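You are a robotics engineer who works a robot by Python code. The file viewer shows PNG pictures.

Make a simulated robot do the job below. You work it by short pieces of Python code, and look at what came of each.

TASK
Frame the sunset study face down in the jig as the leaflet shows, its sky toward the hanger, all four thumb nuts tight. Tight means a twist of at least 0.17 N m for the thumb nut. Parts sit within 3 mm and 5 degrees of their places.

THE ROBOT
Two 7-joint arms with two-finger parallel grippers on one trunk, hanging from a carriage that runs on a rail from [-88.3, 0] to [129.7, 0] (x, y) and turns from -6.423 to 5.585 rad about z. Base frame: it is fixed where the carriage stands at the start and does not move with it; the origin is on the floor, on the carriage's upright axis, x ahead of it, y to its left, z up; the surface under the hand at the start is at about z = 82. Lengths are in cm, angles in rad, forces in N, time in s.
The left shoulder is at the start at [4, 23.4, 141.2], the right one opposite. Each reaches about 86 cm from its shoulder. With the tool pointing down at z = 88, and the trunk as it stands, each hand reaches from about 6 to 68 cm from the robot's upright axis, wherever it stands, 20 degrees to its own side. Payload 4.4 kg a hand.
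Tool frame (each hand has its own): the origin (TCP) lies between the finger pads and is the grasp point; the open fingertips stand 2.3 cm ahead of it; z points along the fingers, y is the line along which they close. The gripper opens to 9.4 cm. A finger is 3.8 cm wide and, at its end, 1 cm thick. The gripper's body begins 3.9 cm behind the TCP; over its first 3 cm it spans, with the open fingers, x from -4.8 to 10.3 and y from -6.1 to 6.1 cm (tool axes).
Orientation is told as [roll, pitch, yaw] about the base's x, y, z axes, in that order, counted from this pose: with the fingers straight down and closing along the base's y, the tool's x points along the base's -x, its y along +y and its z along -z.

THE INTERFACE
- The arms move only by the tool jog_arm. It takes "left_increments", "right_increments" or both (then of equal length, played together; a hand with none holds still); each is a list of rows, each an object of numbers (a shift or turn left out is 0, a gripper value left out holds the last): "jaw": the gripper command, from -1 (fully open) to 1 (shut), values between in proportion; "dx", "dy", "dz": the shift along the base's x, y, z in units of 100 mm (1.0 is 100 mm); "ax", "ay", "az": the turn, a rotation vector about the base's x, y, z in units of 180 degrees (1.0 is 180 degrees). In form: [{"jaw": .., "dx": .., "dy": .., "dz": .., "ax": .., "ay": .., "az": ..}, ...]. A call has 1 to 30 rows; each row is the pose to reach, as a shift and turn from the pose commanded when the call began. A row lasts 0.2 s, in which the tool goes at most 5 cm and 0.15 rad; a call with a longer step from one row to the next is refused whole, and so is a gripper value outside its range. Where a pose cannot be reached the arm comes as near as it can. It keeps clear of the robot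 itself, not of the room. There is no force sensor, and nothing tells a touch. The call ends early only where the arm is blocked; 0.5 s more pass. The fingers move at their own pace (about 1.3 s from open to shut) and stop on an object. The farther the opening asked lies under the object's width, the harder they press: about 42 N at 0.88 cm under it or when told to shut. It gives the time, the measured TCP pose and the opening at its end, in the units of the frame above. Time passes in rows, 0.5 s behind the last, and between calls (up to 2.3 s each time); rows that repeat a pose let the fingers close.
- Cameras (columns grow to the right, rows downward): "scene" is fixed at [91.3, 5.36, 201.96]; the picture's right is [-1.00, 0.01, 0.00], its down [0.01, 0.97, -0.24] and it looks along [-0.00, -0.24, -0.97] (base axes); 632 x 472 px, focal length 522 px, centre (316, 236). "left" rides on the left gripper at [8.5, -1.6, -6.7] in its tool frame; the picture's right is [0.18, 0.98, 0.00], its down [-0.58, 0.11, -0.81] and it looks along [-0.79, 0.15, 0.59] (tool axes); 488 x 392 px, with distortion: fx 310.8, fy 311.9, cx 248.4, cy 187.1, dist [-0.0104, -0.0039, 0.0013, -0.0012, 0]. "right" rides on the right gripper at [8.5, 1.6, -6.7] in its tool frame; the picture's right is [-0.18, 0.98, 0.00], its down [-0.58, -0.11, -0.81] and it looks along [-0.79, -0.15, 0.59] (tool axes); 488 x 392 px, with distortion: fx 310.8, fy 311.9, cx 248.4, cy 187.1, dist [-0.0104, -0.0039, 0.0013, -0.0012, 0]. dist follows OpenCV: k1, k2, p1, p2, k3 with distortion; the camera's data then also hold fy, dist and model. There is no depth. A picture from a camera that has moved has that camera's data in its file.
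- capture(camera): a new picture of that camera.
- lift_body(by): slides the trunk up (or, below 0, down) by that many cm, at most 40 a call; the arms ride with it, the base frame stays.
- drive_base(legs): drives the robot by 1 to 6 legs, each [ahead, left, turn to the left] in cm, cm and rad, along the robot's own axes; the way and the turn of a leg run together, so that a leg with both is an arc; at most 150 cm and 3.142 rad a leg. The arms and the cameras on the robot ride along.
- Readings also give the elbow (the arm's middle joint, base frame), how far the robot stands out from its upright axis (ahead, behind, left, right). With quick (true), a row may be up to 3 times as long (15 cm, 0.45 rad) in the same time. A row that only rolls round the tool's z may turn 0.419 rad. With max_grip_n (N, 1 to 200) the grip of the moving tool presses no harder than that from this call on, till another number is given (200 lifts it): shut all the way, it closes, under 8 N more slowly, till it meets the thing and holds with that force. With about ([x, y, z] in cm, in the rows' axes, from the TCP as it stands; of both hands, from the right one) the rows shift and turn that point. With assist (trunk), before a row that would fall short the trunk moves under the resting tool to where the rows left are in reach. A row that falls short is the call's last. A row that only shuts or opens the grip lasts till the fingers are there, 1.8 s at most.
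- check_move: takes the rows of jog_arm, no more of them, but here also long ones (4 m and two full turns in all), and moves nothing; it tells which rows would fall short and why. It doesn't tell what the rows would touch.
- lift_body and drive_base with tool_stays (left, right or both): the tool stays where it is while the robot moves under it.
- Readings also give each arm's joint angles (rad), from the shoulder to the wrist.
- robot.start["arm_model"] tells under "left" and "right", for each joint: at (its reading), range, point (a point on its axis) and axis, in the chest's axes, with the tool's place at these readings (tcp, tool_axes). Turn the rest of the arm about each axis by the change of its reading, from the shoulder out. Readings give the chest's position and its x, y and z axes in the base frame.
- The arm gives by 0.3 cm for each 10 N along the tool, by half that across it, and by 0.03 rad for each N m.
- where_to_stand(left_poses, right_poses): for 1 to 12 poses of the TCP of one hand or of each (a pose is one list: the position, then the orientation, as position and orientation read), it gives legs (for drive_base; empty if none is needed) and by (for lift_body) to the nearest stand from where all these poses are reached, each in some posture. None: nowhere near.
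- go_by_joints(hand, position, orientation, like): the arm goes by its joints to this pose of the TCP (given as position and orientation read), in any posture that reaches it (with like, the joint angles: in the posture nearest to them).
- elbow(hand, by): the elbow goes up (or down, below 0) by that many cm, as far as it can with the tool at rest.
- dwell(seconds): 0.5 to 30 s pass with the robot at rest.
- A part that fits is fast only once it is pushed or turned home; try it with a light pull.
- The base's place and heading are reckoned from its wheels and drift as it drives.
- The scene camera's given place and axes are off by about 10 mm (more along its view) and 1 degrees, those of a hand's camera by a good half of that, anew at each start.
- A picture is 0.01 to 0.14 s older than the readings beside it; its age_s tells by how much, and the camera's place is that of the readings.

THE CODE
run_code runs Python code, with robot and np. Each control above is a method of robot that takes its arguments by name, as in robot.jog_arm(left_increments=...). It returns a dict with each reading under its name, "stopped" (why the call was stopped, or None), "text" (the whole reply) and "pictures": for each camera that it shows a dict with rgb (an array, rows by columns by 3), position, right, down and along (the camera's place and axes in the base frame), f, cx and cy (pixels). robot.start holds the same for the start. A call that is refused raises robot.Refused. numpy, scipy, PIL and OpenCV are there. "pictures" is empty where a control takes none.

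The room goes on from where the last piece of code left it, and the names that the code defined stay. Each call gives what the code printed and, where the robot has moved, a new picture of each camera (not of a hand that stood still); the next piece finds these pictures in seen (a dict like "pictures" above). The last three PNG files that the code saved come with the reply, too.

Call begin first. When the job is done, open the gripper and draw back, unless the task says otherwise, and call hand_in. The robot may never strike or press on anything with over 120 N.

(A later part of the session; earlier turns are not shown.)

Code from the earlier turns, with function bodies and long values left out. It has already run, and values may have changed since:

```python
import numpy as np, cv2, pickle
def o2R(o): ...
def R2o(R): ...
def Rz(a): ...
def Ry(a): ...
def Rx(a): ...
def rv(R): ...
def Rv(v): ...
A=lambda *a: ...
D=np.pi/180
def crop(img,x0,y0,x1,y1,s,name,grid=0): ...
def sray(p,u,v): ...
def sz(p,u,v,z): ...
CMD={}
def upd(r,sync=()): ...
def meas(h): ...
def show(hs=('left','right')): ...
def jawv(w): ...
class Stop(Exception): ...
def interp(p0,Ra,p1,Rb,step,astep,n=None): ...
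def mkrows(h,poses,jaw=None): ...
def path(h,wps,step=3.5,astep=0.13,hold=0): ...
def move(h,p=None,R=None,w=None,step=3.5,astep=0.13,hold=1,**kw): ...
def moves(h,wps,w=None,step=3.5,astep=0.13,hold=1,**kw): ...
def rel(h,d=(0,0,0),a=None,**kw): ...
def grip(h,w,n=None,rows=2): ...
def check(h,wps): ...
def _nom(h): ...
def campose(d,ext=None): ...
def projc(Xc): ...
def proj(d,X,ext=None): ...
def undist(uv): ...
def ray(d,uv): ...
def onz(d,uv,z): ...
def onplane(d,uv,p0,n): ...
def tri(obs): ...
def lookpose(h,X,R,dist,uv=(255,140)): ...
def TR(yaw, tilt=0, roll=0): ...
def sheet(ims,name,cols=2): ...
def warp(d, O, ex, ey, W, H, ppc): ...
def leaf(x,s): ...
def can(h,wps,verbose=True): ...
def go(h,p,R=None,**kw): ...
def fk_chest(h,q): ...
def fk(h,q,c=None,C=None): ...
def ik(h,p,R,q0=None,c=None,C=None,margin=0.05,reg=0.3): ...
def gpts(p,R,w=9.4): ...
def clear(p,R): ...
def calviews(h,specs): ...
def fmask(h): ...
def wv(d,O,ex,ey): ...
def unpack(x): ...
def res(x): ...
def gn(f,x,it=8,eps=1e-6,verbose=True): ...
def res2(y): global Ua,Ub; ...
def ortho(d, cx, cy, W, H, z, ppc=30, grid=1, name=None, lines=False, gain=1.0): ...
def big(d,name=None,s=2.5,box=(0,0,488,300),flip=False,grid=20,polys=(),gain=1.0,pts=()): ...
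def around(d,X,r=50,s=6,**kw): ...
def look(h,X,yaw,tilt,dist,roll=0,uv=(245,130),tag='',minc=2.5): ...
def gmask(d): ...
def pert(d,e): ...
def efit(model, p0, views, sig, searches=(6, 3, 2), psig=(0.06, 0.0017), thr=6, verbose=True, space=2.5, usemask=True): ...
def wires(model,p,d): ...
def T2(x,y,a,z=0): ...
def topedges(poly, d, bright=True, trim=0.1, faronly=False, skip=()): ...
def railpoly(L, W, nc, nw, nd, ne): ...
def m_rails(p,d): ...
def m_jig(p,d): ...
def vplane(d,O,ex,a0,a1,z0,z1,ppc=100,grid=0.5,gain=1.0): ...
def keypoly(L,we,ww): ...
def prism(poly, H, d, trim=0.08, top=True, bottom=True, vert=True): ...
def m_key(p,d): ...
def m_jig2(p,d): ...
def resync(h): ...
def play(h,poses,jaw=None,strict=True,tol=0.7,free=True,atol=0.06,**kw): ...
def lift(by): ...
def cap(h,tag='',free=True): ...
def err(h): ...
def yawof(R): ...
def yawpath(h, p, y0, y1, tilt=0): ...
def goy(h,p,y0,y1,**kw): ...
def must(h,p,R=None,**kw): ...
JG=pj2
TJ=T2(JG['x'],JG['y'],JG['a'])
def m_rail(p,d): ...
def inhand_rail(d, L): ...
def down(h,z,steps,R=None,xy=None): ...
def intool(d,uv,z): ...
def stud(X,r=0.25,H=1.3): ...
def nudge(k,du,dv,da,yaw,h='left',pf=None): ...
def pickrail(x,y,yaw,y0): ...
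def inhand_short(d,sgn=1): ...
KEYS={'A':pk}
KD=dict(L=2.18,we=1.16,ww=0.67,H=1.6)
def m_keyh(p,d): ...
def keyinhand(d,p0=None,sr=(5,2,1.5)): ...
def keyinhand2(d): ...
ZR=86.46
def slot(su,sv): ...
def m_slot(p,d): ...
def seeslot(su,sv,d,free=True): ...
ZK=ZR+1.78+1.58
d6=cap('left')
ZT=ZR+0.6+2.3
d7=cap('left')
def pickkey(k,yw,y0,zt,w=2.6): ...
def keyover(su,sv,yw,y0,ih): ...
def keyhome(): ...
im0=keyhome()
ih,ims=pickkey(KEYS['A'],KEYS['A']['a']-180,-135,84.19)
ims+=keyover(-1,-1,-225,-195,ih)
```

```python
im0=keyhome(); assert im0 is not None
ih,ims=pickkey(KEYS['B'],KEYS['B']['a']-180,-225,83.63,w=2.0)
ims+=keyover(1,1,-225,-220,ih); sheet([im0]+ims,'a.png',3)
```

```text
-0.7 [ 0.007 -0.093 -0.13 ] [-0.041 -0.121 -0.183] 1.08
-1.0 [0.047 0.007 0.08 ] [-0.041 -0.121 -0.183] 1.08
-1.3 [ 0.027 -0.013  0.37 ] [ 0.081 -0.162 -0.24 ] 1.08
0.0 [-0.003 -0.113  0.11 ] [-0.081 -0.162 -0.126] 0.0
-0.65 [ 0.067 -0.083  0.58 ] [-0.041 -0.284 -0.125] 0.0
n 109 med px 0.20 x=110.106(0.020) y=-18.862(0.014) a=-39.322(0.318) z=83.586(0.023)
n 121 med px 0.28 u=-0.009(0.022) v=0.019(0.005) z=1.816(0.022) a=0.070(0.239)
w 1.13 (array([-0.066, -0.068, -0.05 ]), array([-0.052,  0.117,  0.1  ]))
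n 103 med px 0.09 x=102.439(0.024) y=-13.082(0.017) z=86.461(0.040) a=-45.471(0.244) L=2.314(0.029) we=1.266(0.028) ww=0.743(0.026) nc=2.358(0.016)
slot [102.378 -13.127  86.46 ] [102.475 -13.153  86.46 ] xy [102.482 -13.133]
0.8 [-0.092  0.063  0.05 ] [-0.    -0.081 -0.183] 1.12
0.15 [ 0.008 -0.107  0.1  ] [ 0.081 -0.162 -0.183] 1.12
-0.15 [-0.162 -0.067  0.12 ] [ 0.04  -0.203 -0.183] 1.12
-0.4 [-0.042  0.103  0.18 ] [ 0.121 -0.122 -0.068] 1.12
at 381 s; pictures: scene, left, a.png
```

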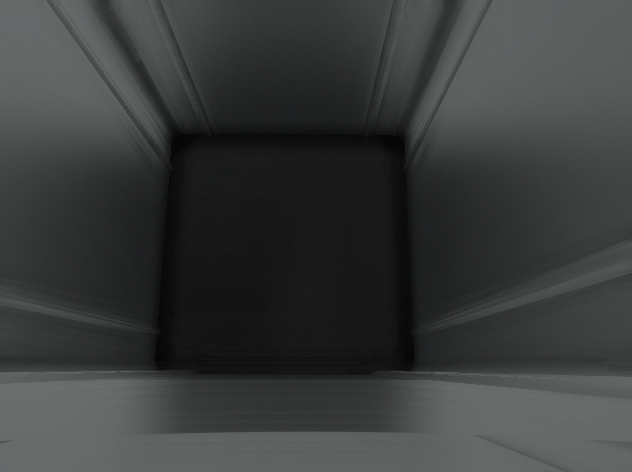

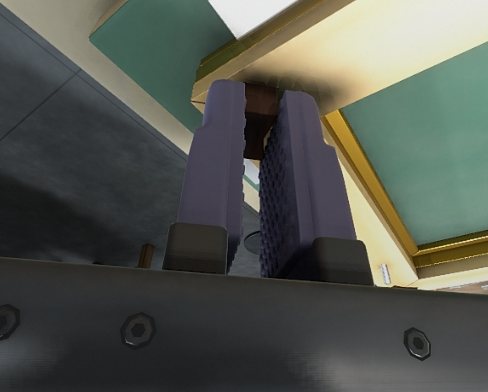

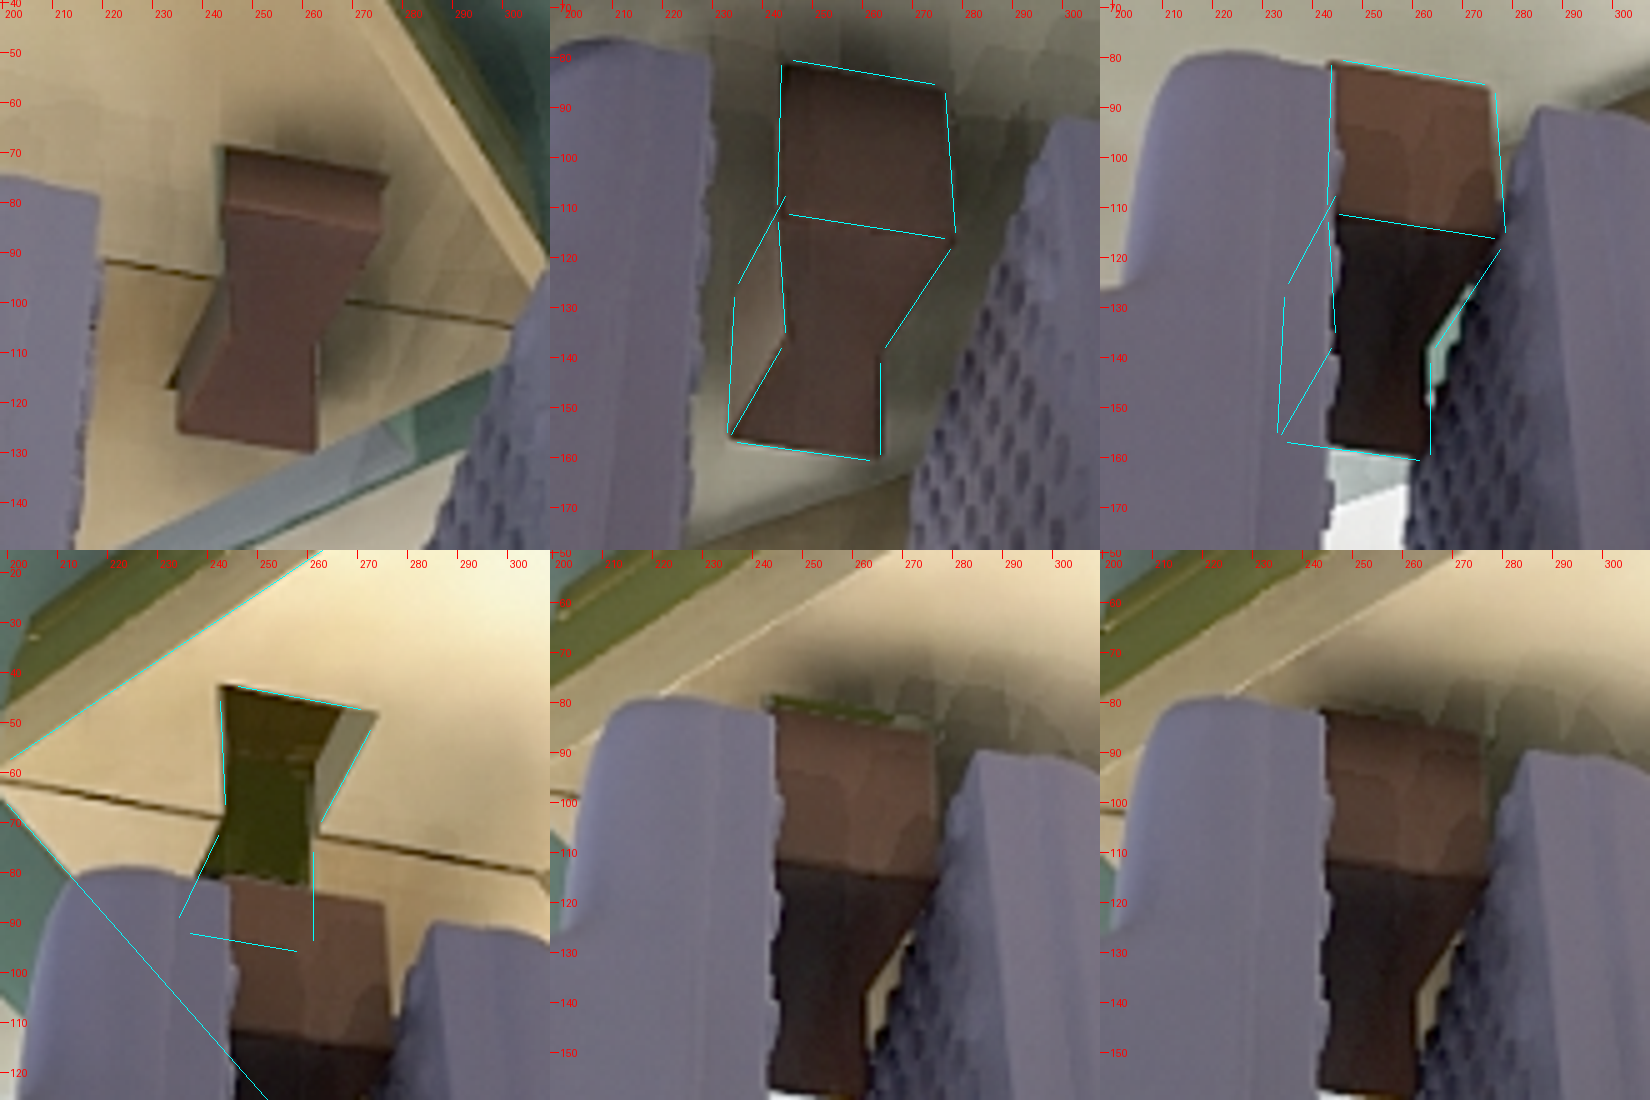

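```python
f=Rz(-225*D)[:,0]; l=Rz(-225*D)[:,1]
xy=(CMD['left'][0]+0.08*f+0.02*l)[:2]
down('left',ZK,(0.4,)); down('left',ZK,(0.4,0.15),xy=xy); d3=cap('left')
down('left',ZK,(-0.15,-0.4)); d4=cap('left',free=False)
sheet([big(x_,s=6,box=(200,50,320,170),grid=10,gain=1.5) for x_ in(d3,d4)],'a.png')
```

```text
0.4 [-0.142 -0.007  0.01 ] [ 0.04  -0.041 -0.068] 1.12
0.4 [-0.071 -0.05   0.02 ] [ 0.04  -0.041 -0.068] 1.12
0.15 [-0.091  0.04   0.05 ] [ 0.04  -0.041 -0.068] 1.12
-0.15 [ 0.009  0.06  -0.08 ] [ 0.04  -0.041 -0.068] 1.12
-0.4 [ 0.009 -0.07   0.07 ] [ 0.04  -0.041 -0.068] 1.12
at 387 s; pictures: scene, a.png
```

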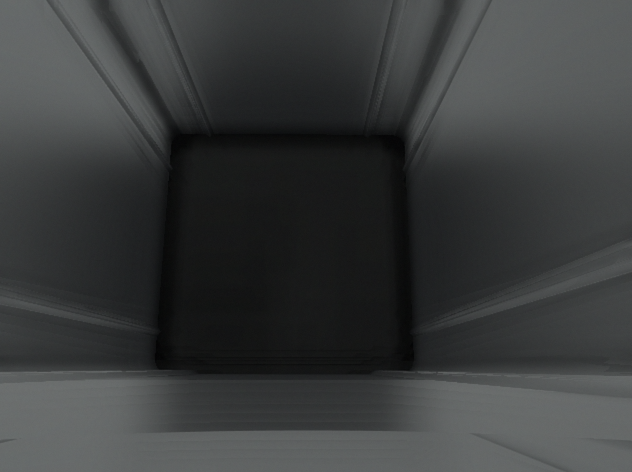

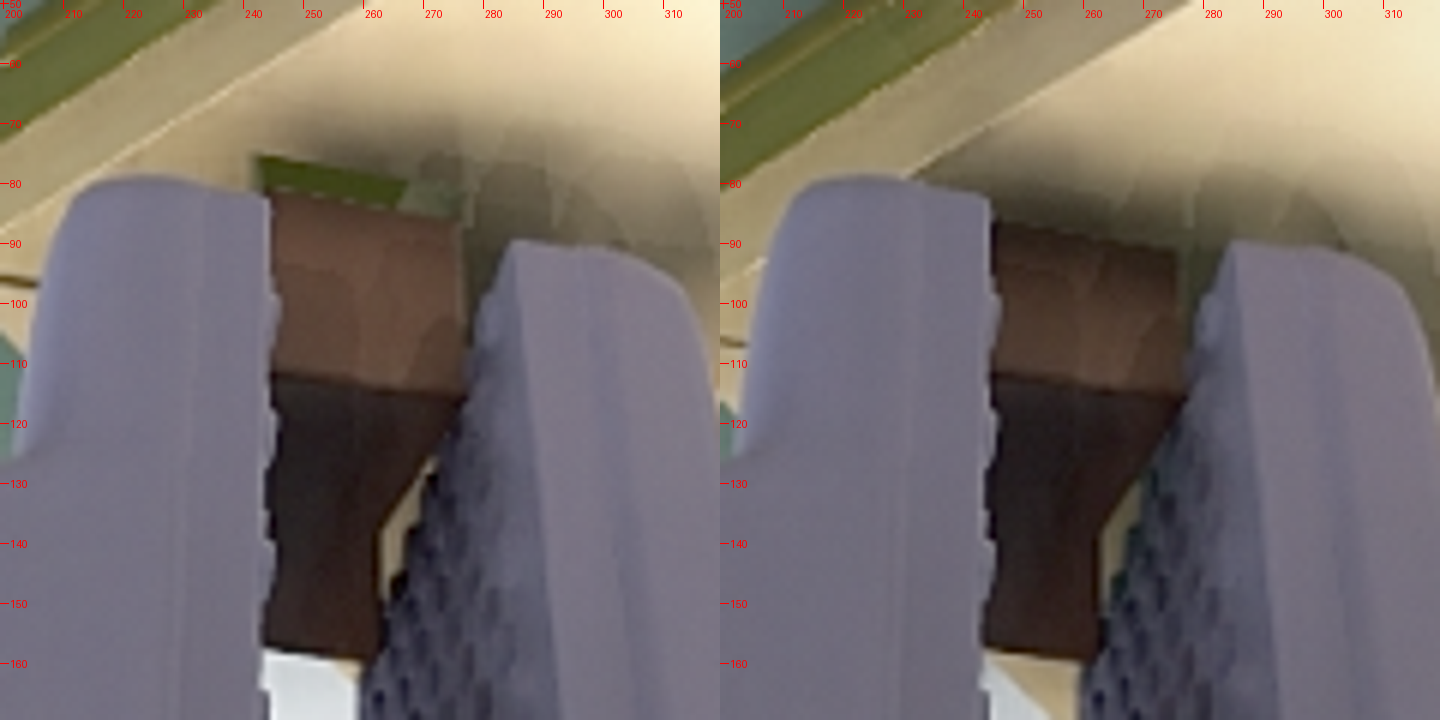

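```python
im0=keyhome(); assert im0 is not None
grip('left',9.4); goy('left',A(102,-20,100),-225,-180)
V1=[look('left',TJ(0,0,85),-180,30,36),look('left',TJ(0,0,85),-100,30,36)]
def m_fr(p,d):
    out=m_jig(p,d); T=T2(*TJ(p['u'],p['v'],0)[:2],p['a']+p['fa'],p['zr'])
    rect=lambda a,b:[T(-a,-b,0),T(a,-b,0),T(a,b,0),T(-a,b,0)]
    out+=topedges(rect(p['A'],p['B']),d,trim=0.5)
    out+=[(s[0],s[1],-s[2],True) for s in topedges(rect(p['A']-3.3,p['B']-3.3),d,trim=0.3)]
    return out
FR,vv=efit(m_fr,dict(JG,u=0,v=0,fa=0,zr=86.46,A=13.4,B=10.9),V1,dict(u=.2,v=.2,fa=1,A=.1,B=.1,zr=.05),searches=(3,1.5))
RK=[look('left',A(60,-38,91),-180,0,32,minc=1),look('left',A(60,-40,92),-205,-5,30,minc=1)]
sheet([big(d,s=2,gain=1.2) for d in vv+RK if d],'a.png'); show()
```

```text
-0.7 [ 0.009 -0.06  -0.05 ] [ 0.121 -0.122 -0.068] 1.12
-1.0 [-0.021  0.05  -0.04 ] [ 0.122 -0.121  0.046] 1.12
-1.3 [-0.021  0.05   0.25 ] [ 0.121 -0.122 -0.068] 1.1
0.0 [-0.041  0.05   0.02 ] [ 0.122 -0.121  0.046] 0.0
-0.65 [-0.081 -0.03   0.59 ] [ 0.041 -0.04   0.046] 0.0
n 865 med px 0.10 u=-0.015(0.011) v=0.001(0.012) fa=-0.065(0.051) zr=86.437(0.035) A=13.419(0.014) B=10.903(0.012)
left p [ 73.63 -44.56 106.67] o(deg) [  0.115  -5.042 155.042] w 9.43 err [-0.013 -0.154 -0.06 ] [-0.086  0.086  0.052] q [1.239, -0.197, -1.817, 1.168, 1.379, -1.213, -0.59] elb [105.11, -37.89, 132.81]
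right p [ 52.04 -19.98 103.06] o(deg) [  0.401   0.115 -89.782] w 9.4 err [0.05  0.03  0.065] [ 0.029 -0.229  0.108] q [0.833, 1.518, -1.864, 2.299, 0.716, -0.902, 1.1] elb [31.44, -7.3, 140.91]
base [91.91, -0.33, -1.561] chest [91.92, -0.05, 145.19] t 410.0
at 410 s; pictures: scene, left, a.png
```

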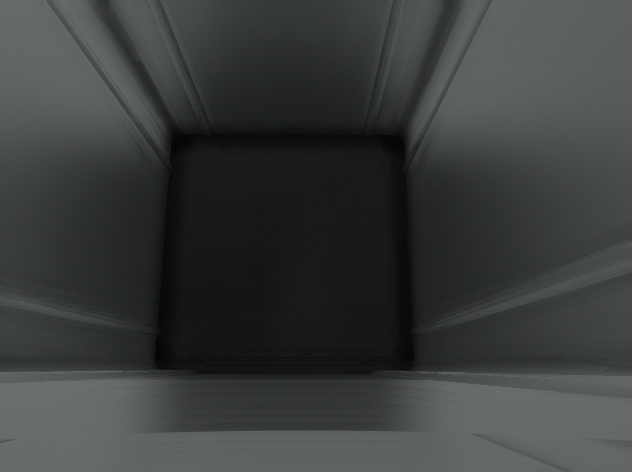

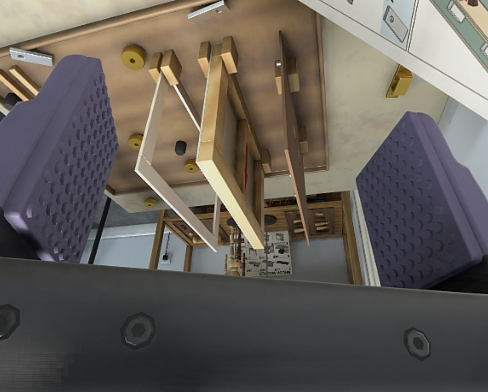

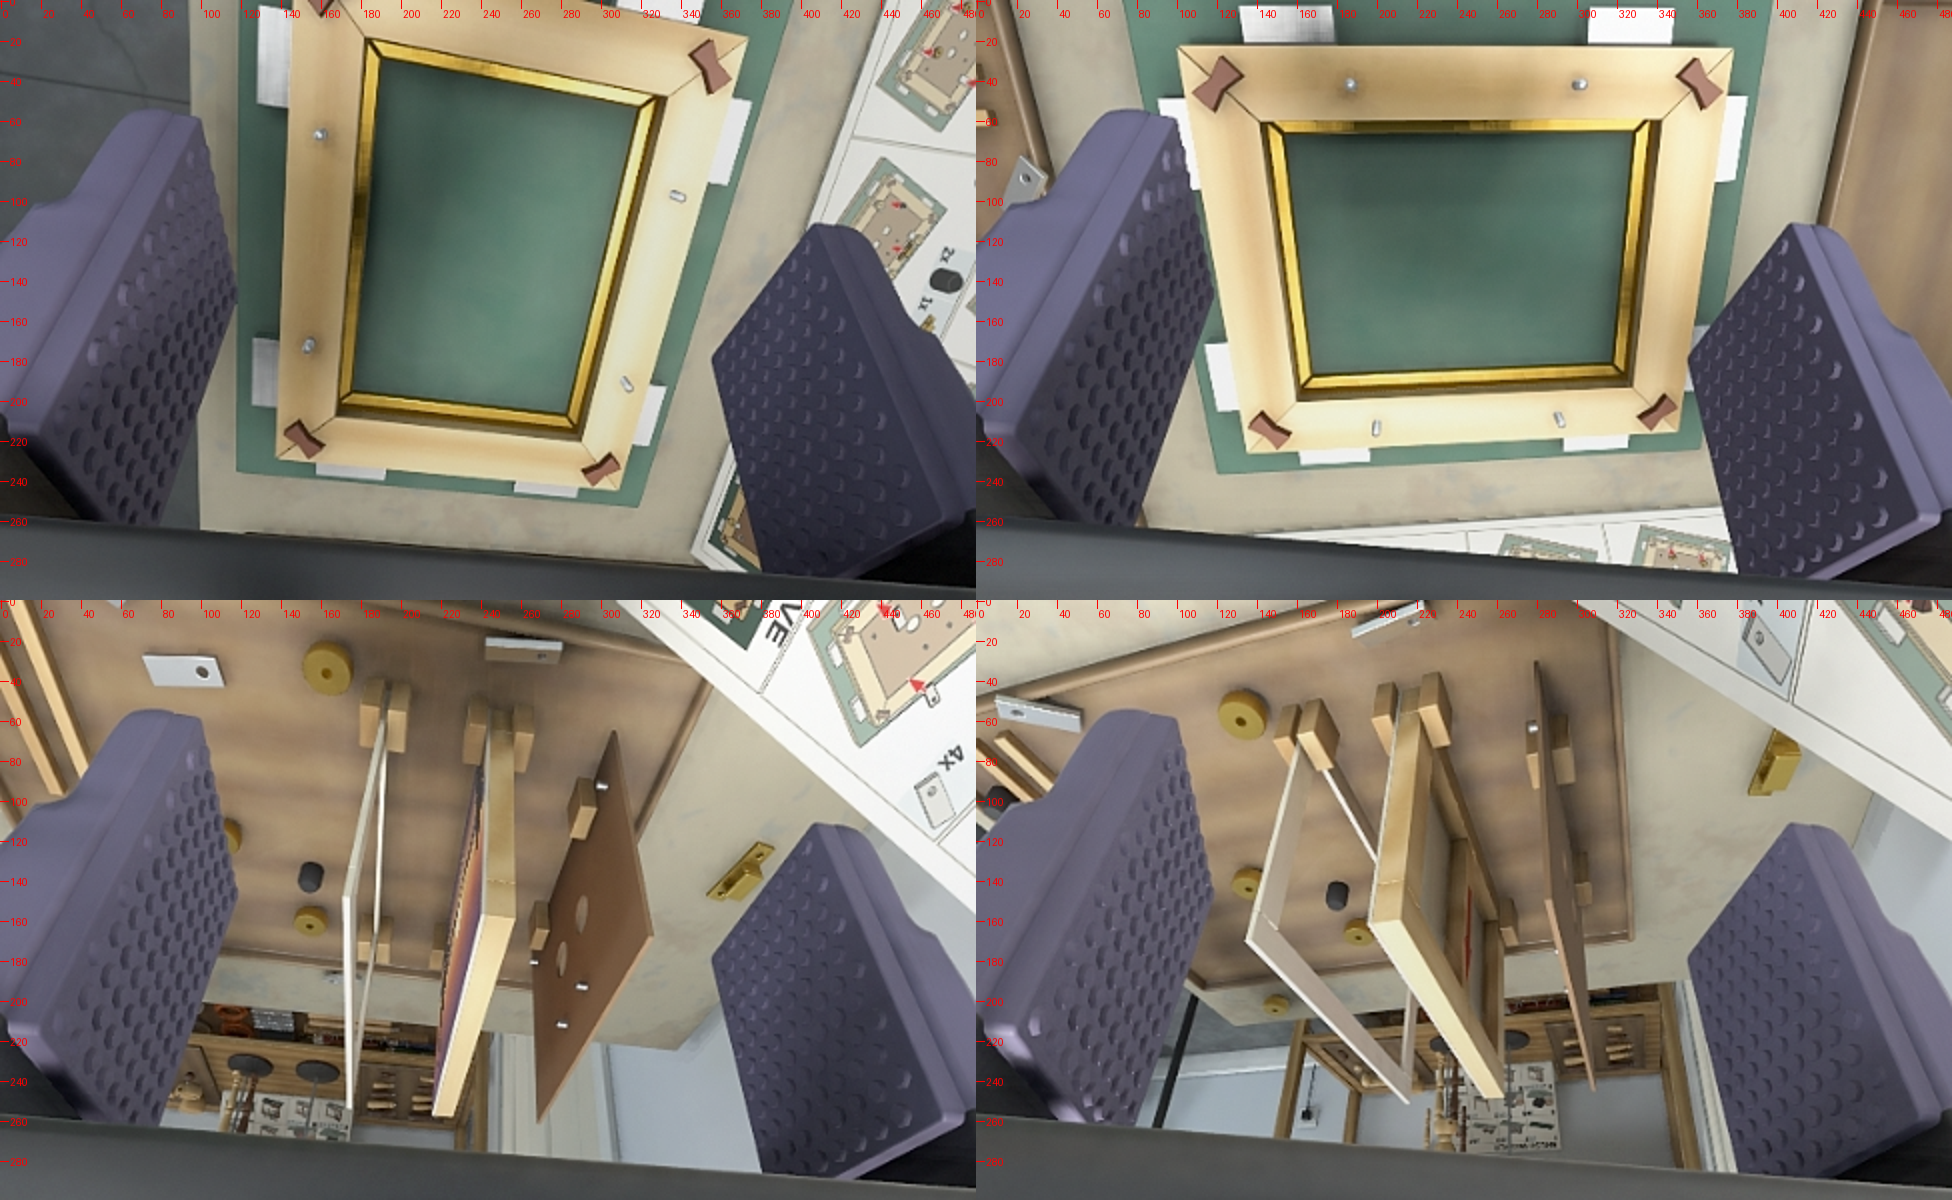

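```python
must('left',A(95,-30,108),TR(-180)); goy('left',A(122,-28,103),-180,-90)
RK2=[look('right',A(55,-37,92),-90,-8,32,minc=1),look('right',A(55,-41,92),-90,15,30,minc=1),look('right',A(52,-38,92),-20,0,30,minc=1)]
for nm,a,b in(('mat',(172.5,147.5),(136,170)),('canv',(241,158),(197,163)),('back',(326,168),(284.5,150))):
    print(nm,tri([(RK[0],a),(RK[1],b)]))
for nm,a,b in(('mat',(174,254),(215.5,251.5)),('canv',(217,258),(254,249)),('back',(269,262),(308.5,246))):
    print(nm,tri([(RK[0],a),(RK[1],b)]))
sheet([big(d,s=2,gain=1.2) for d in RK2 if d],'a.png'); show()
```

```text
mat (array([ 63.252, -31.784,  97.558]), [0.1, 0.1])
canv (array([ 63.157, -37.191,  97.627]), [0.2, 0.2])
back (array([ 63.534, -44.214,  97.825]), [0.4, 0.4])
mat (array([ 43.405, -31.75 ,  97.691]), [0.5, 0.5])
canv (array([ 43.88 , -37.239,  97.912]), [0.8, 0.8])
back (array([ 43.564, -44.211,  97.805]), [0.3, 0.3])
left p [122.12 -27.97 103.11] o(deg) [ -0.057   0.    -89.84 ] w 9.43 err [0.12 0.03 0.11] [-0.     0.057  0.16 ] q [1.016, 1.171, -1.883, 2.251, 0.822, -1.121, 1.29] elb [148.92, -17.56, 135.46]
right p [ 41.32 -30.65 107.98] o(deg) [  0.057   0.229 -19.652] w 9.4 err [ 0.067  0.078 -0.007] [0.105 0.157 0.278] q [1.045, 1.583, -1.716, 1.997, 1.257, -0.969, -0.709] elb [31.02, -6.5, 143.61]
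base [91.91, -0.32, -1.561] chest [91.91, 0.03, 145.06] t 420.8
at 421 s; pictures: scene, right, left, a.png
```

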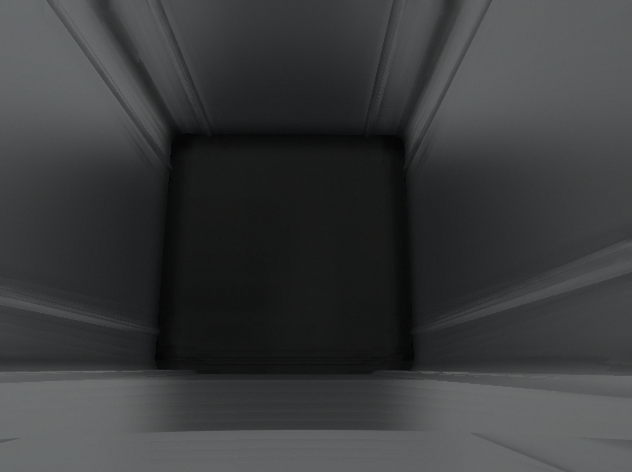

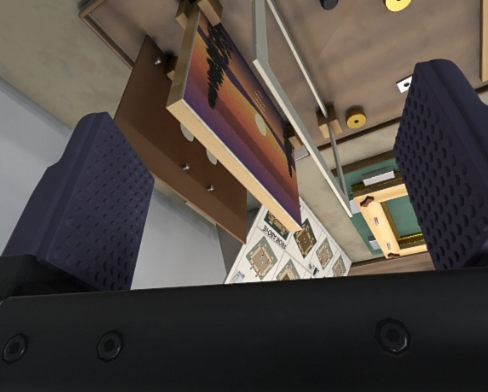

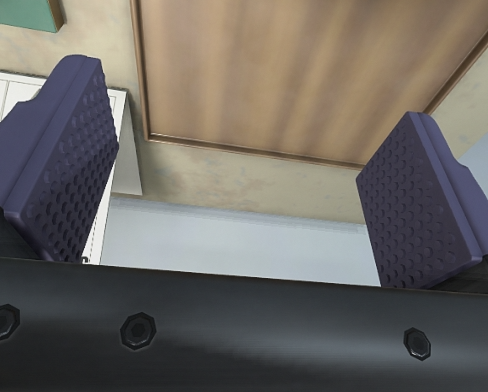

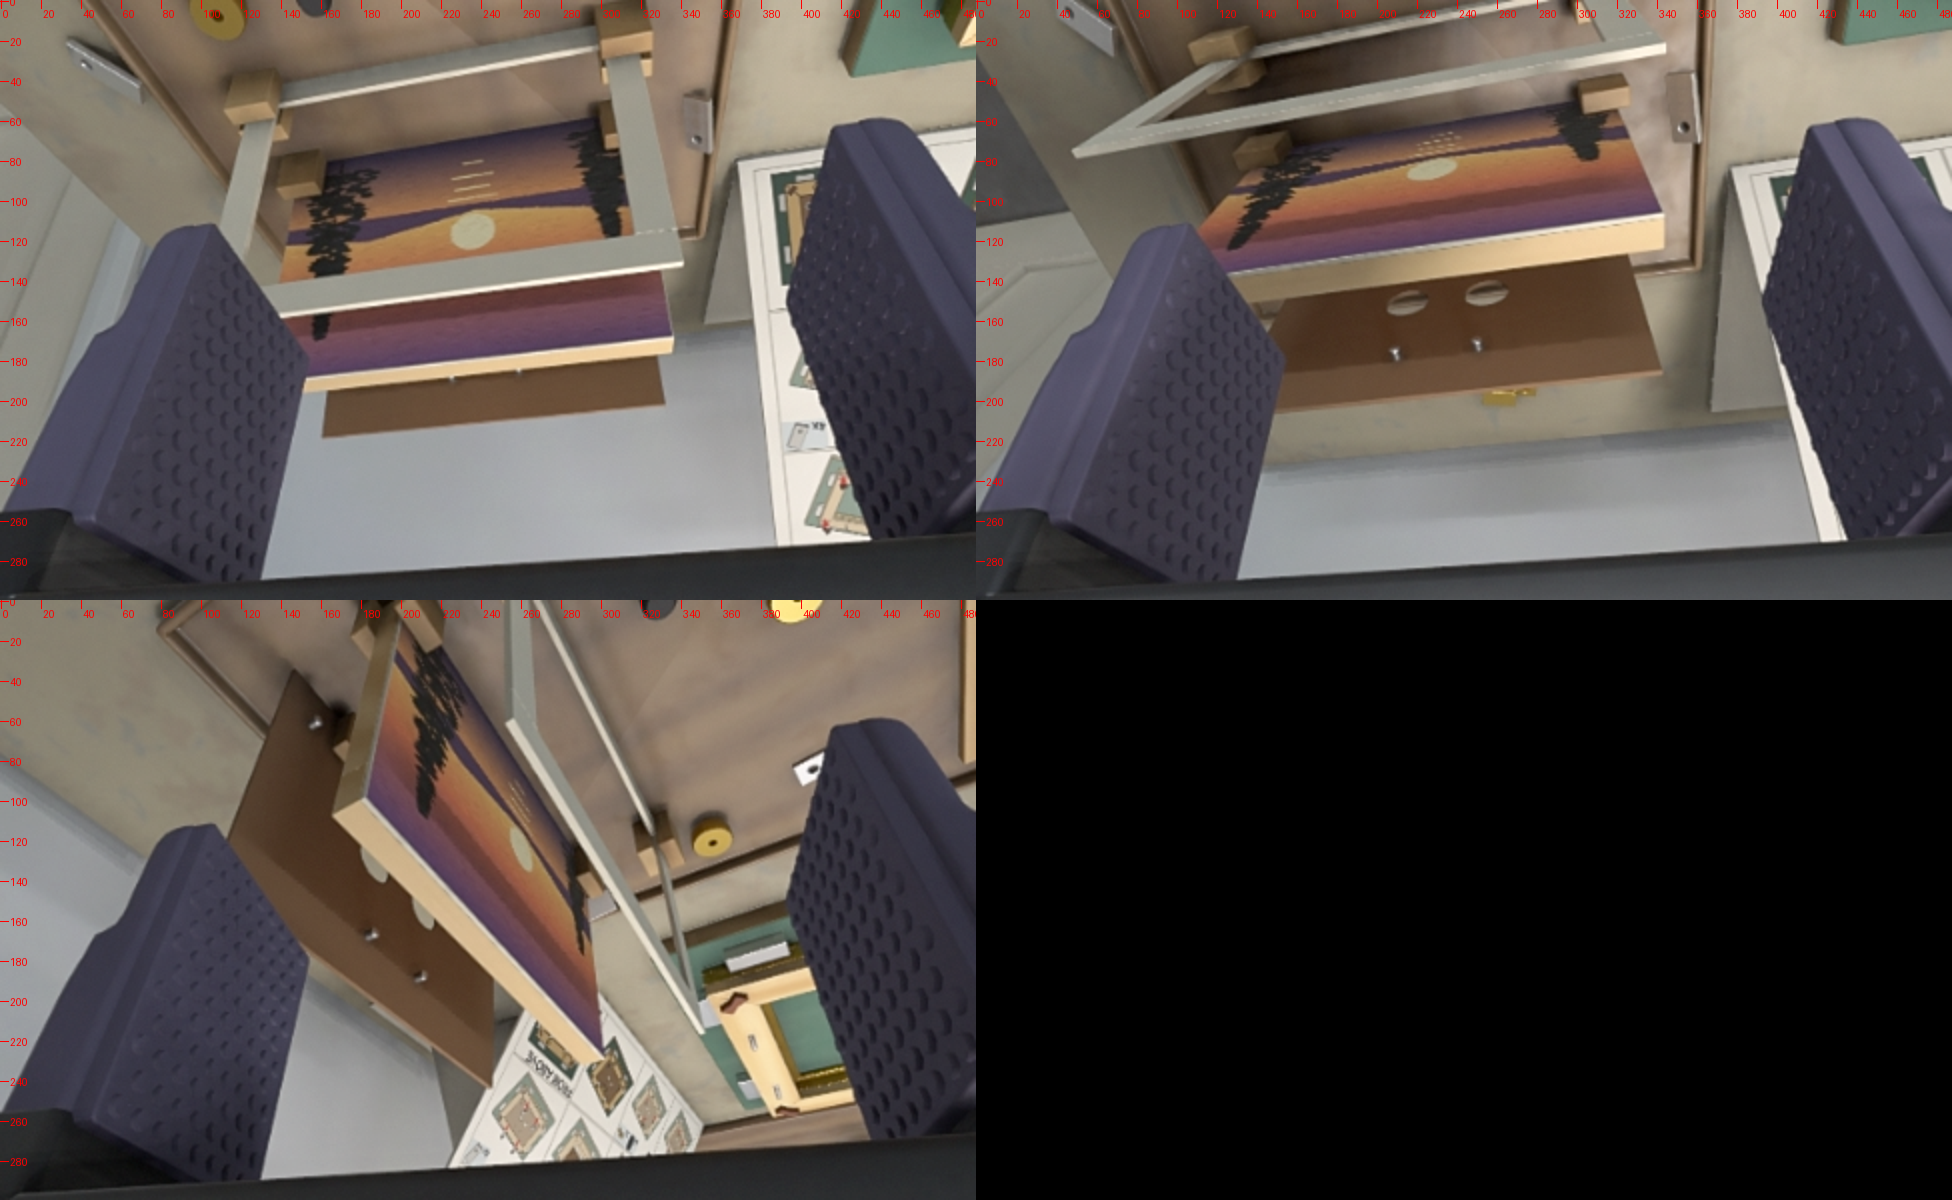

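```python
def plate_top(p):
    # top edge face of a standing plate; lean b about x
    Rm=Rz(p['a']*D)@Rx(p['b']*D); c=A(p['x'],p['y'],p['z']); return c,Rm
def m_stand(p,d):
    c,Rm=plate_top(p); L,t=p['L']/2,p['t']/2
    poly=[c+Rm@A(-L,-t,0),c+Rm@A(L,-t,0),c+Rm@A(L,t,0),c+Rm@A(-L,t,0)]
    return prism(poly,10.0,d,bottom=False,trim=0.05)
VR=RK+RK2
PL={}
for nm,y_,t_ in(('mat',-31.95,0.4),('canv',-37.85,1.4),('back',-44.1,0.3)):
    PL[nm],vs=efit(m_stand,dict(x=53.35,y=y_,z=97.6,a=0,b=0,L=19.9,t=t_),VR,dict(x=.3,y=.3,z=.3,a=1,b=2,L=.2,t=.1),searches=(3,2,1.2))
sheet([big(d,s=2,gain=1.2,polys=sum([wires(m_stand,PL[n_],d) for n_ in PL],[])) for d in (vs[0],vs[1],vs[3],vs[4])],'a.png')
sheet([vplane(vs[2],(53.35,PL['mat']['y']+0.2),(-1,0,0),-11,11,82,98.5,40,1,gain=1.3),vplane(vs[4],(53.35,PL['back']['y']+0.15),(-1,0,0),-11,11,82,98.5,40,1,gain=1.5),vplane(vs[0],(53.35,PL['back']['y']+0.15),(-1,0,0),-11,11,82,98.5,40,1,gain=1.5),vplane(vs[1],(53.35,PL['canv']['y']-0.7),(-1,0,0),-11,11,82,98.5,40,1,gain=1.5)],'b.png')
```

```text
n 512 med px 0.11 x=53.349(0.041) y=-31.811(0.033) z=97.688(0.044) a=-0.058(0.063) b=0.169(0.118) L=19.798(0.046) t=0.302(0.010)
n 579 med px 0.13 x=53.176(0.035) y=-37.832(0.035) z=97.503(0.040) a=-0.052(0.062) b=0.014(0.120) L=19.879(0.039) t=1.435(0.010)
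n 536 med px 0.08 x=53.108(0.039) y=-44.218(0.041) z=97.541(0.044) a=-0.013(0.073) b=0.051(0.144) L=19.993(0.039) t=0.007(0.011)
at 421 s; pictures: a.png, b.png
```

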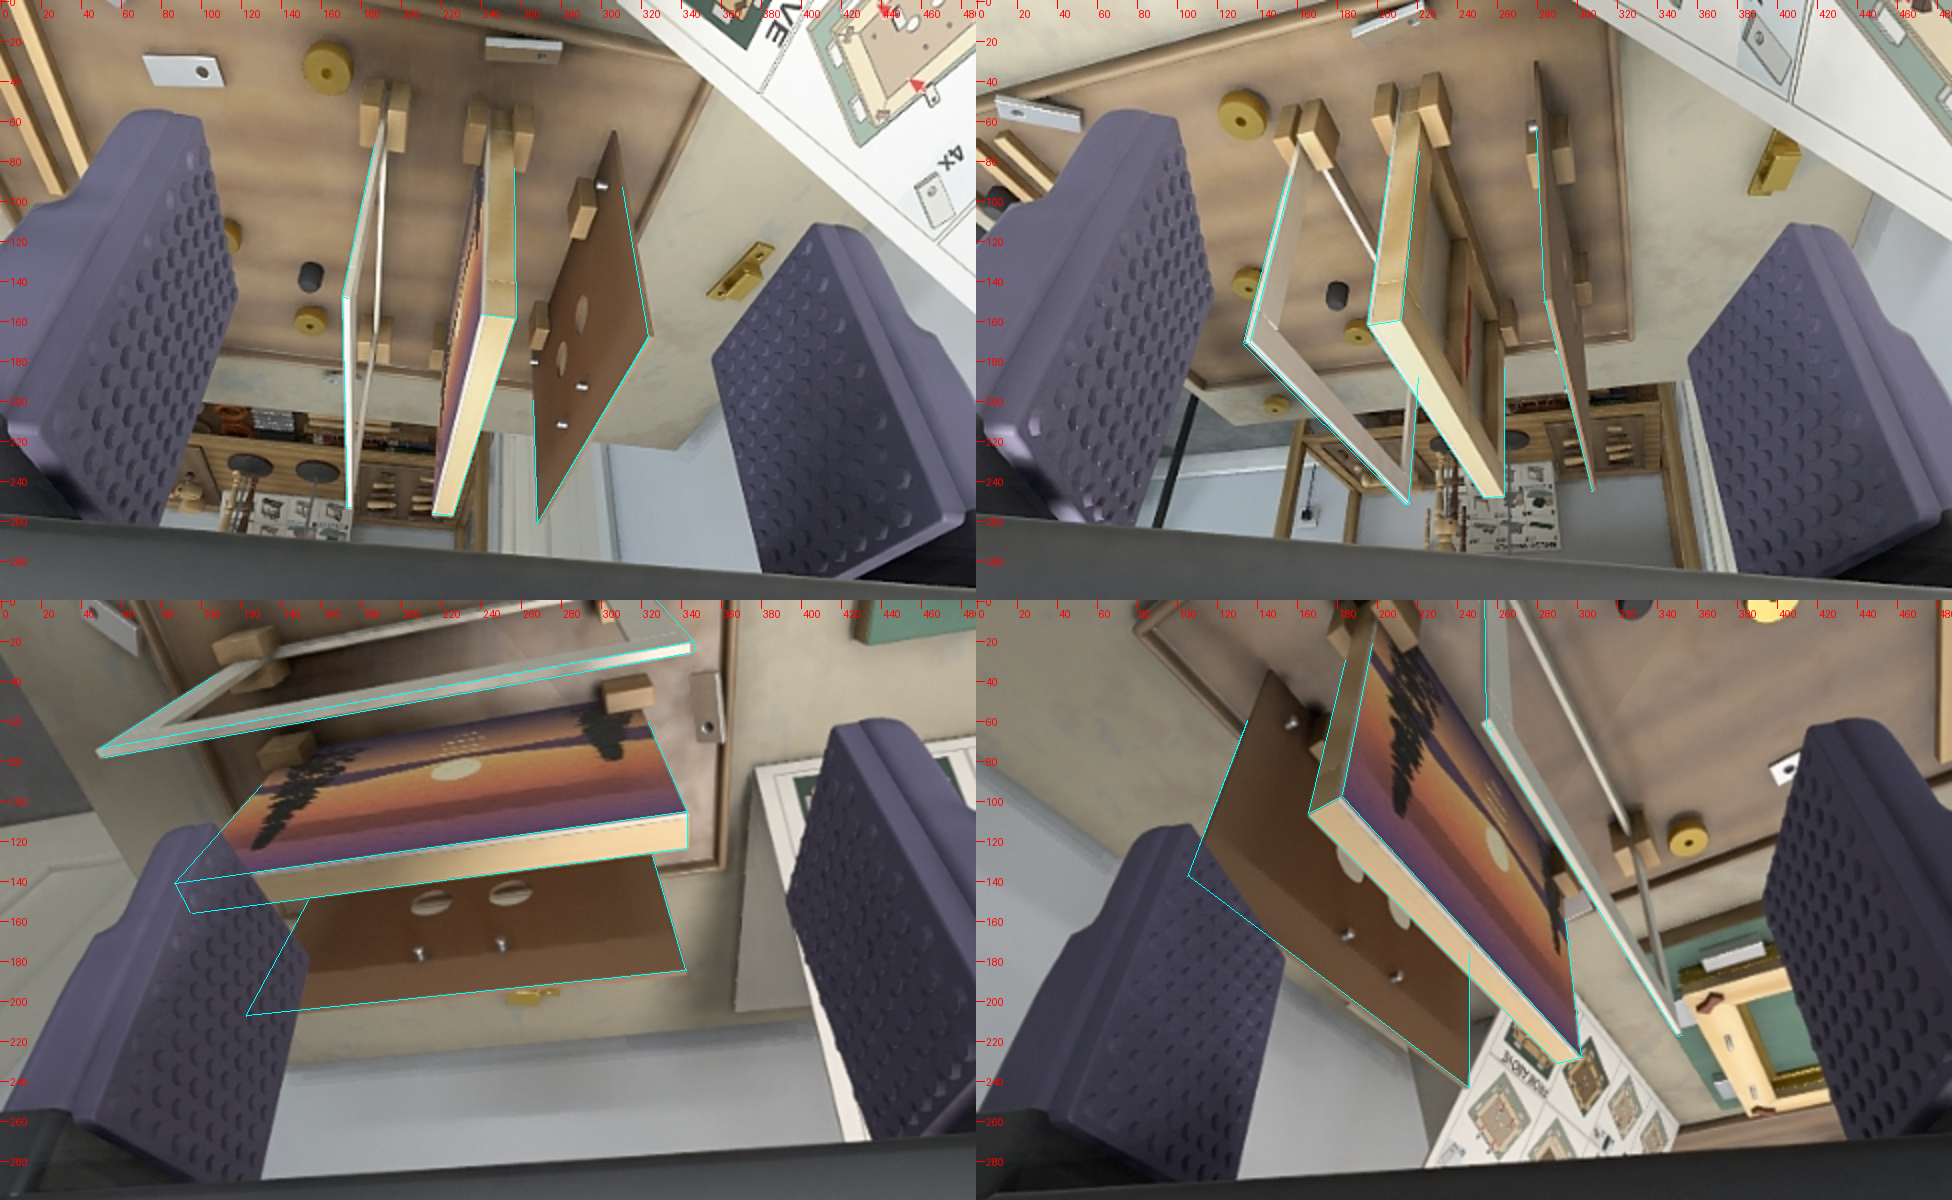

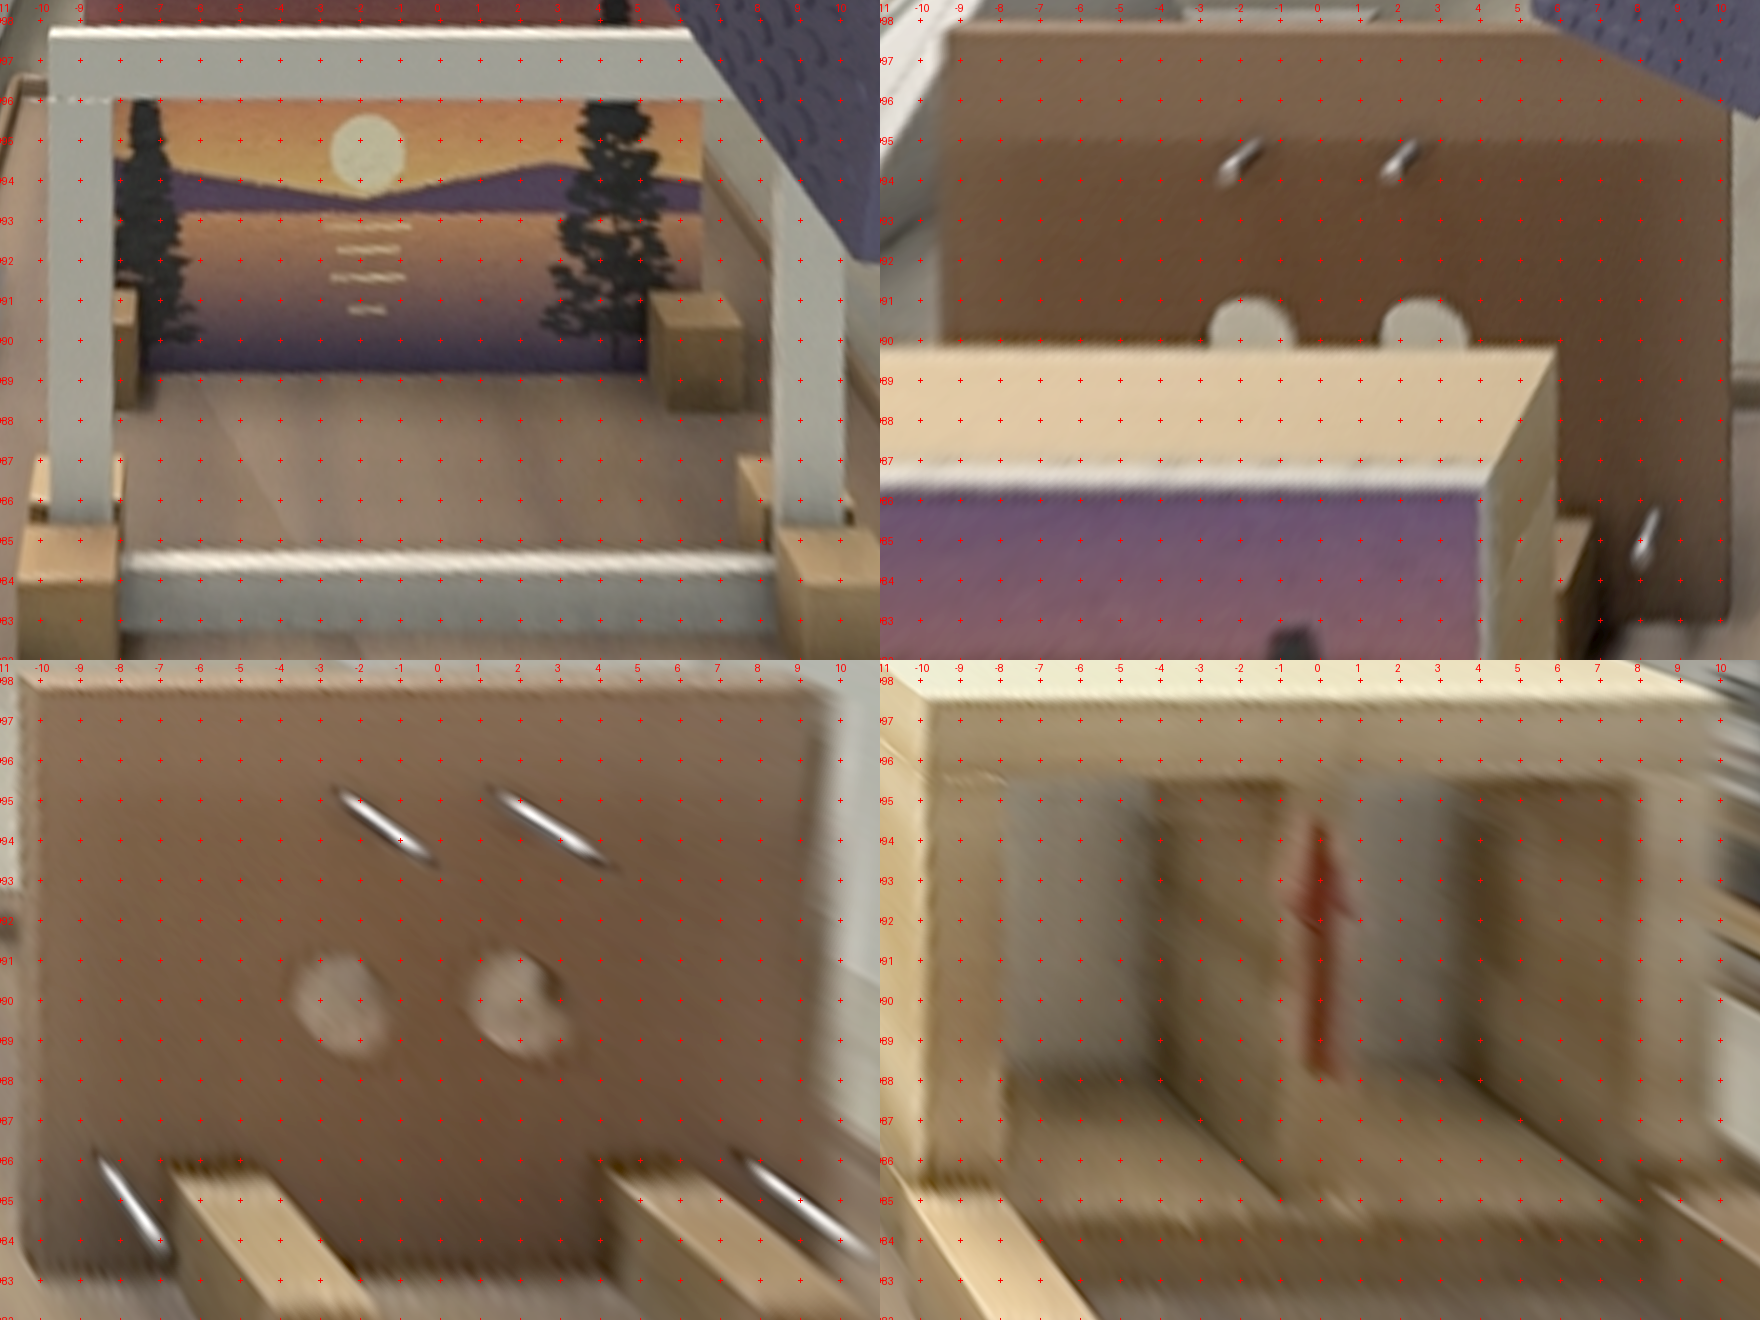

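```python
def Rside(alpha=0,roll=0):
    # left hand pointing to -x, dipped by alpha deg; roll 0: camera up, roll 90: camera toward -y
    Rb=np.c_[[0,0,1.],[0,1,0],[-1,0,0]]
    return Ry(-alpha*D)@Rx(roll*D)@Rb
print(np.linalg.det(Rside()),Rside(20,90))
for nm,h,p,R in (('pick','right',A(53.35,-31.8,98.65),TR(0)),('pickb','right',A(53.1,-44.2,98.6),TR(0)),('hand','right',A(80,-24,108.5),TR(0)),('take','left',A(91,-24,100),Rside()),('roll','left',A(95,-24,100),Rside(0,90)),('roll-','left',A(95,-24,100),Rside(0,-90)),('lay','left',A(100,-22.4,93),Rside(22,90)),('lay2','left',A(101,-22.4,89.5),Rside(45,90))):
    q,e=ik(h,p,R); print(nm,q,round(e,3),fk(h,q)[2][3])
print(can('left',[(A(110,-24,102),Rside(45,0)),(A(100,-24,100),Rside(0,0))]))
```

```text
1.0 [[-0.    -0.342 -0.94 ]
 [-1.     0.     0.   ]
 [ 0.     0.94  -0.342]]
pick [ 0.916  1.251 -1.781  1.985  0.948 -0.937 -0.597] 0.0 [ 33.979 -15.567 135.592]
pickb [ 1.037  1.048 -1.73   1.636  1.213 -0.984 -0.845] 0.0 [ 37.705 -22.451 133.746]
hand [ 0.905  0.676 -1.709  2.427  0.813 -1.613  0.207] 0.0 [ 47.622 -28.475 125.479]
take [ 0.003  0.52  -0.977  1.741  2.216 -0.661  1.137] 0.001 [131.754  -5.58  111.285]
roll [ 0.161  0.68  -1.208  1.761  2.613 -0.592  2.418] 0.0 [136.706  -9.752 114.695]
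roll- [ 0.669  0.684 -1.918  1.761  0.489  0.583  1.596] 0.001 [136.862 -22.031 120.18 ]
lay [ 0.278  0.788 -1.423  1.759  2.34  -0.341  2.661] 0.0 [139.8   -11.965 117.686]
lay2 [ 0.867  0.644 -2.227  1.824  2.732  0.209  2.62 ] 0.0 [136.017 -26.439 123.273]
True
at 421 s; pictures: scene
```

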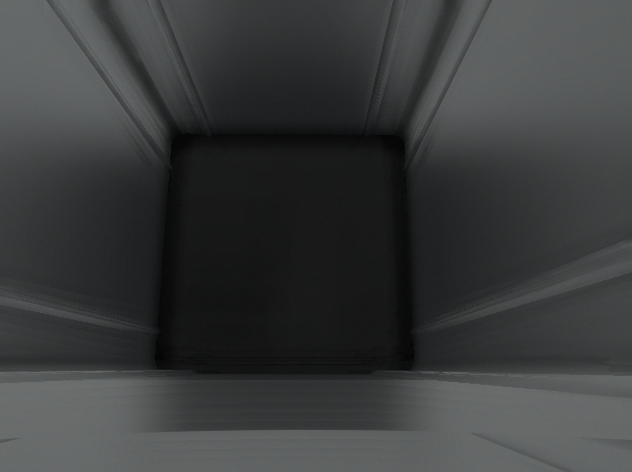

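```python
must('right',A(62,-22,106),TR(0))
must('left',A(110,-24,102),Rside(45,0),w=0.3); must('left',A(98,-24,100),Rside(0,0)); show(('left',))
print(can('left',[(A(100,-22.4,102),Rside(15,45)),(A(100,-22.4,102),Rside(22,90)),(A(99,-22.4,92.5),Rside(22,90)),(A(101,-22.4,90),Rside(45,90)),(A(106,-22.4,93),Rside(45,90))]))
print(can('left',[(A(100,-22.4,102),Rside(15,-45)),(A(100,-22.4,102),Rside(22,-90)),(A(99,-22.4,92.5),Rside(22,-90)),(A(101,-22.4,90),Rside(45,-90)),(A(106,-22.4,93),Rside(45,-90))]))
moves('left',[(A(100,-22.4,102),Rside(15,45)),(A(100,-22.4,100),Rside(22,90))]); show(('left',))
must('left',A(100,-22.4,97),Rside(45,90)); show(('left',))
must('left',A(97,-22.4,97),Rside(22,90)); show(('left',))
```

```text
left p [ 97.96 -23.93  99.99] o(deg) [-87.491  89.611 -87.319] w 0.38 err [-0.04  0.07 -0.01] [-0.389 -0.018  0.172] q [0.042, 0.7, -1.035, 1.758, 2.485, -0.702, 0.934] elb [137.62, -6.57, 115.15]
base [91.91, -0.32, -1.561] chest [91.98, -0.09, 145.43] t 428.1
True
True
left p [ 99.88 -22.31  99.76] o(deg) [68.067  0.    89.84 ] w 0.38 err [-0.12  0.09 -0.24] [ 0.     0.067 -0.16 ] q [0.557, 0.888, -1.717, 1.997, 2.567, -0.15, 2.583] elb [142.49, -16.72, 123.09]
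base [91.91, -0.32, -1.561] chest [92.0, 0.01, 145.24] t 431.3
left p [100.04 -22.4   96.92] o(deg) [44.92   0.172 90.241] w 0.38 err [ 0.04  0.   -0.08] [-0.172 -0.08   0.241] q [1.089, 0.63, -2.379, 2.068, 2.796, 0.363, 2.683] elb [135.74, -30.34, 128.67]
base [91.91, -0.33, -1.561] chest [92.01, -0.02, 145.24] t 432.8
left p [ 96.94 -22.52  96.99] o(deg) [67.953  0.115 89.84 ] w 0.38 err [-0.06 -0.12 -0.01] [-0.115 -0.047 -0.16 ] q [0.499, 0.782, -1.679, 1.89, 2.484, -0.147, 2.641] elb [139.27, -17.23, 119.93]
base [91.91, -0.32, -1.561] chest [92.01, -0.01, 145.24] t 434.3
at 434 s; pictures: scene, right, left
```

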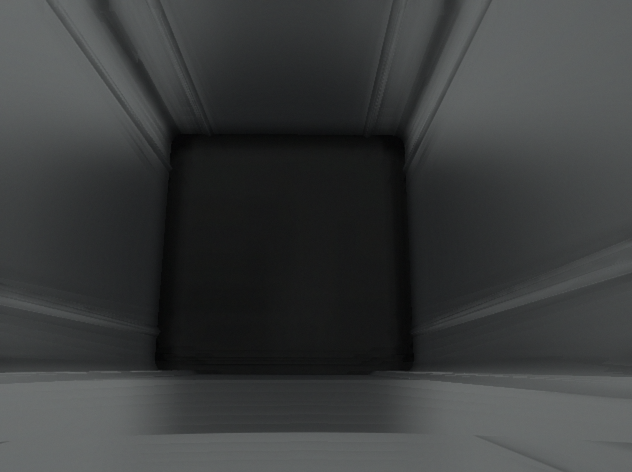

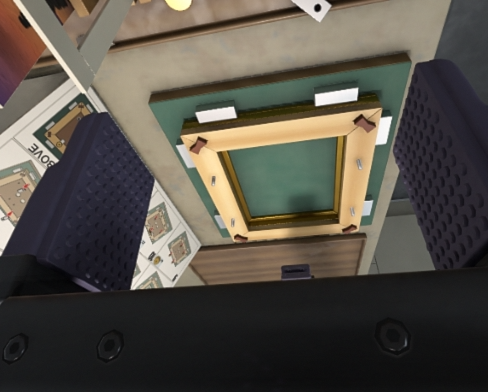

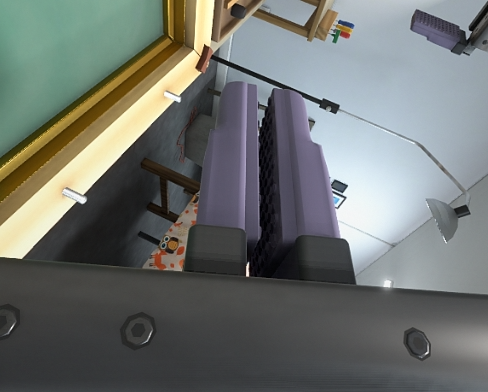

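```python
must('right',A(74,-12,101),TR(-60))
dG=look('right',A(101,-22.4,97),-65,-22,33,uv=(255,150))
pL,RL=meas('left'); 
im=vplane(dG,(pL[0],-22.4+4.0),(-1,0,0),-22,6,88,110,40,1,gain=1.6)
B=[pL+RL@A(x_,y_,z_) for x_,y_,z_ in((-4.8,-6.1,-3.9),(-4.8,6.1,-3.9),(-4.8,6.1,-6.9),(-4.8,-6.1,-6.9),(-4.8,-6.1,-3.9),(10.3,-6.1,-3.9))]
sheet([big(dG,s=2.5,gain=1.6,polys=[np.array(B)])],'a.png',1); show()
```

```text
left p [ 96.94 -22.41  96.98] o(deg) [67.953 -0.    89.84 ] w 0.38 err [-0.06 -0.01 -0.02] [-0.    -0.047 -0.16 ] q [0.497, 0.78, -1.679, 1.89, 2.484, -0.147, 2.639] elb [139.37, -16.84, 119.99]
right p [ 94.48  -1.96 106.45] o(deg) [ -0.172 -21.772 -64.916] w 9.4 err [-0.037 -0.045  0.057] [0.121 0.211 0.017] q [0.08, 0.202, -1.899, 2.307, -0.408, -2.016, 1.269] elb [63.96, -6.05, 108.04]
base [91.91, -0.32, -1.561] chest [91.73, 0.03, 145.24] t 438.8
at 439 s; pictures: scene, right, a.png
```

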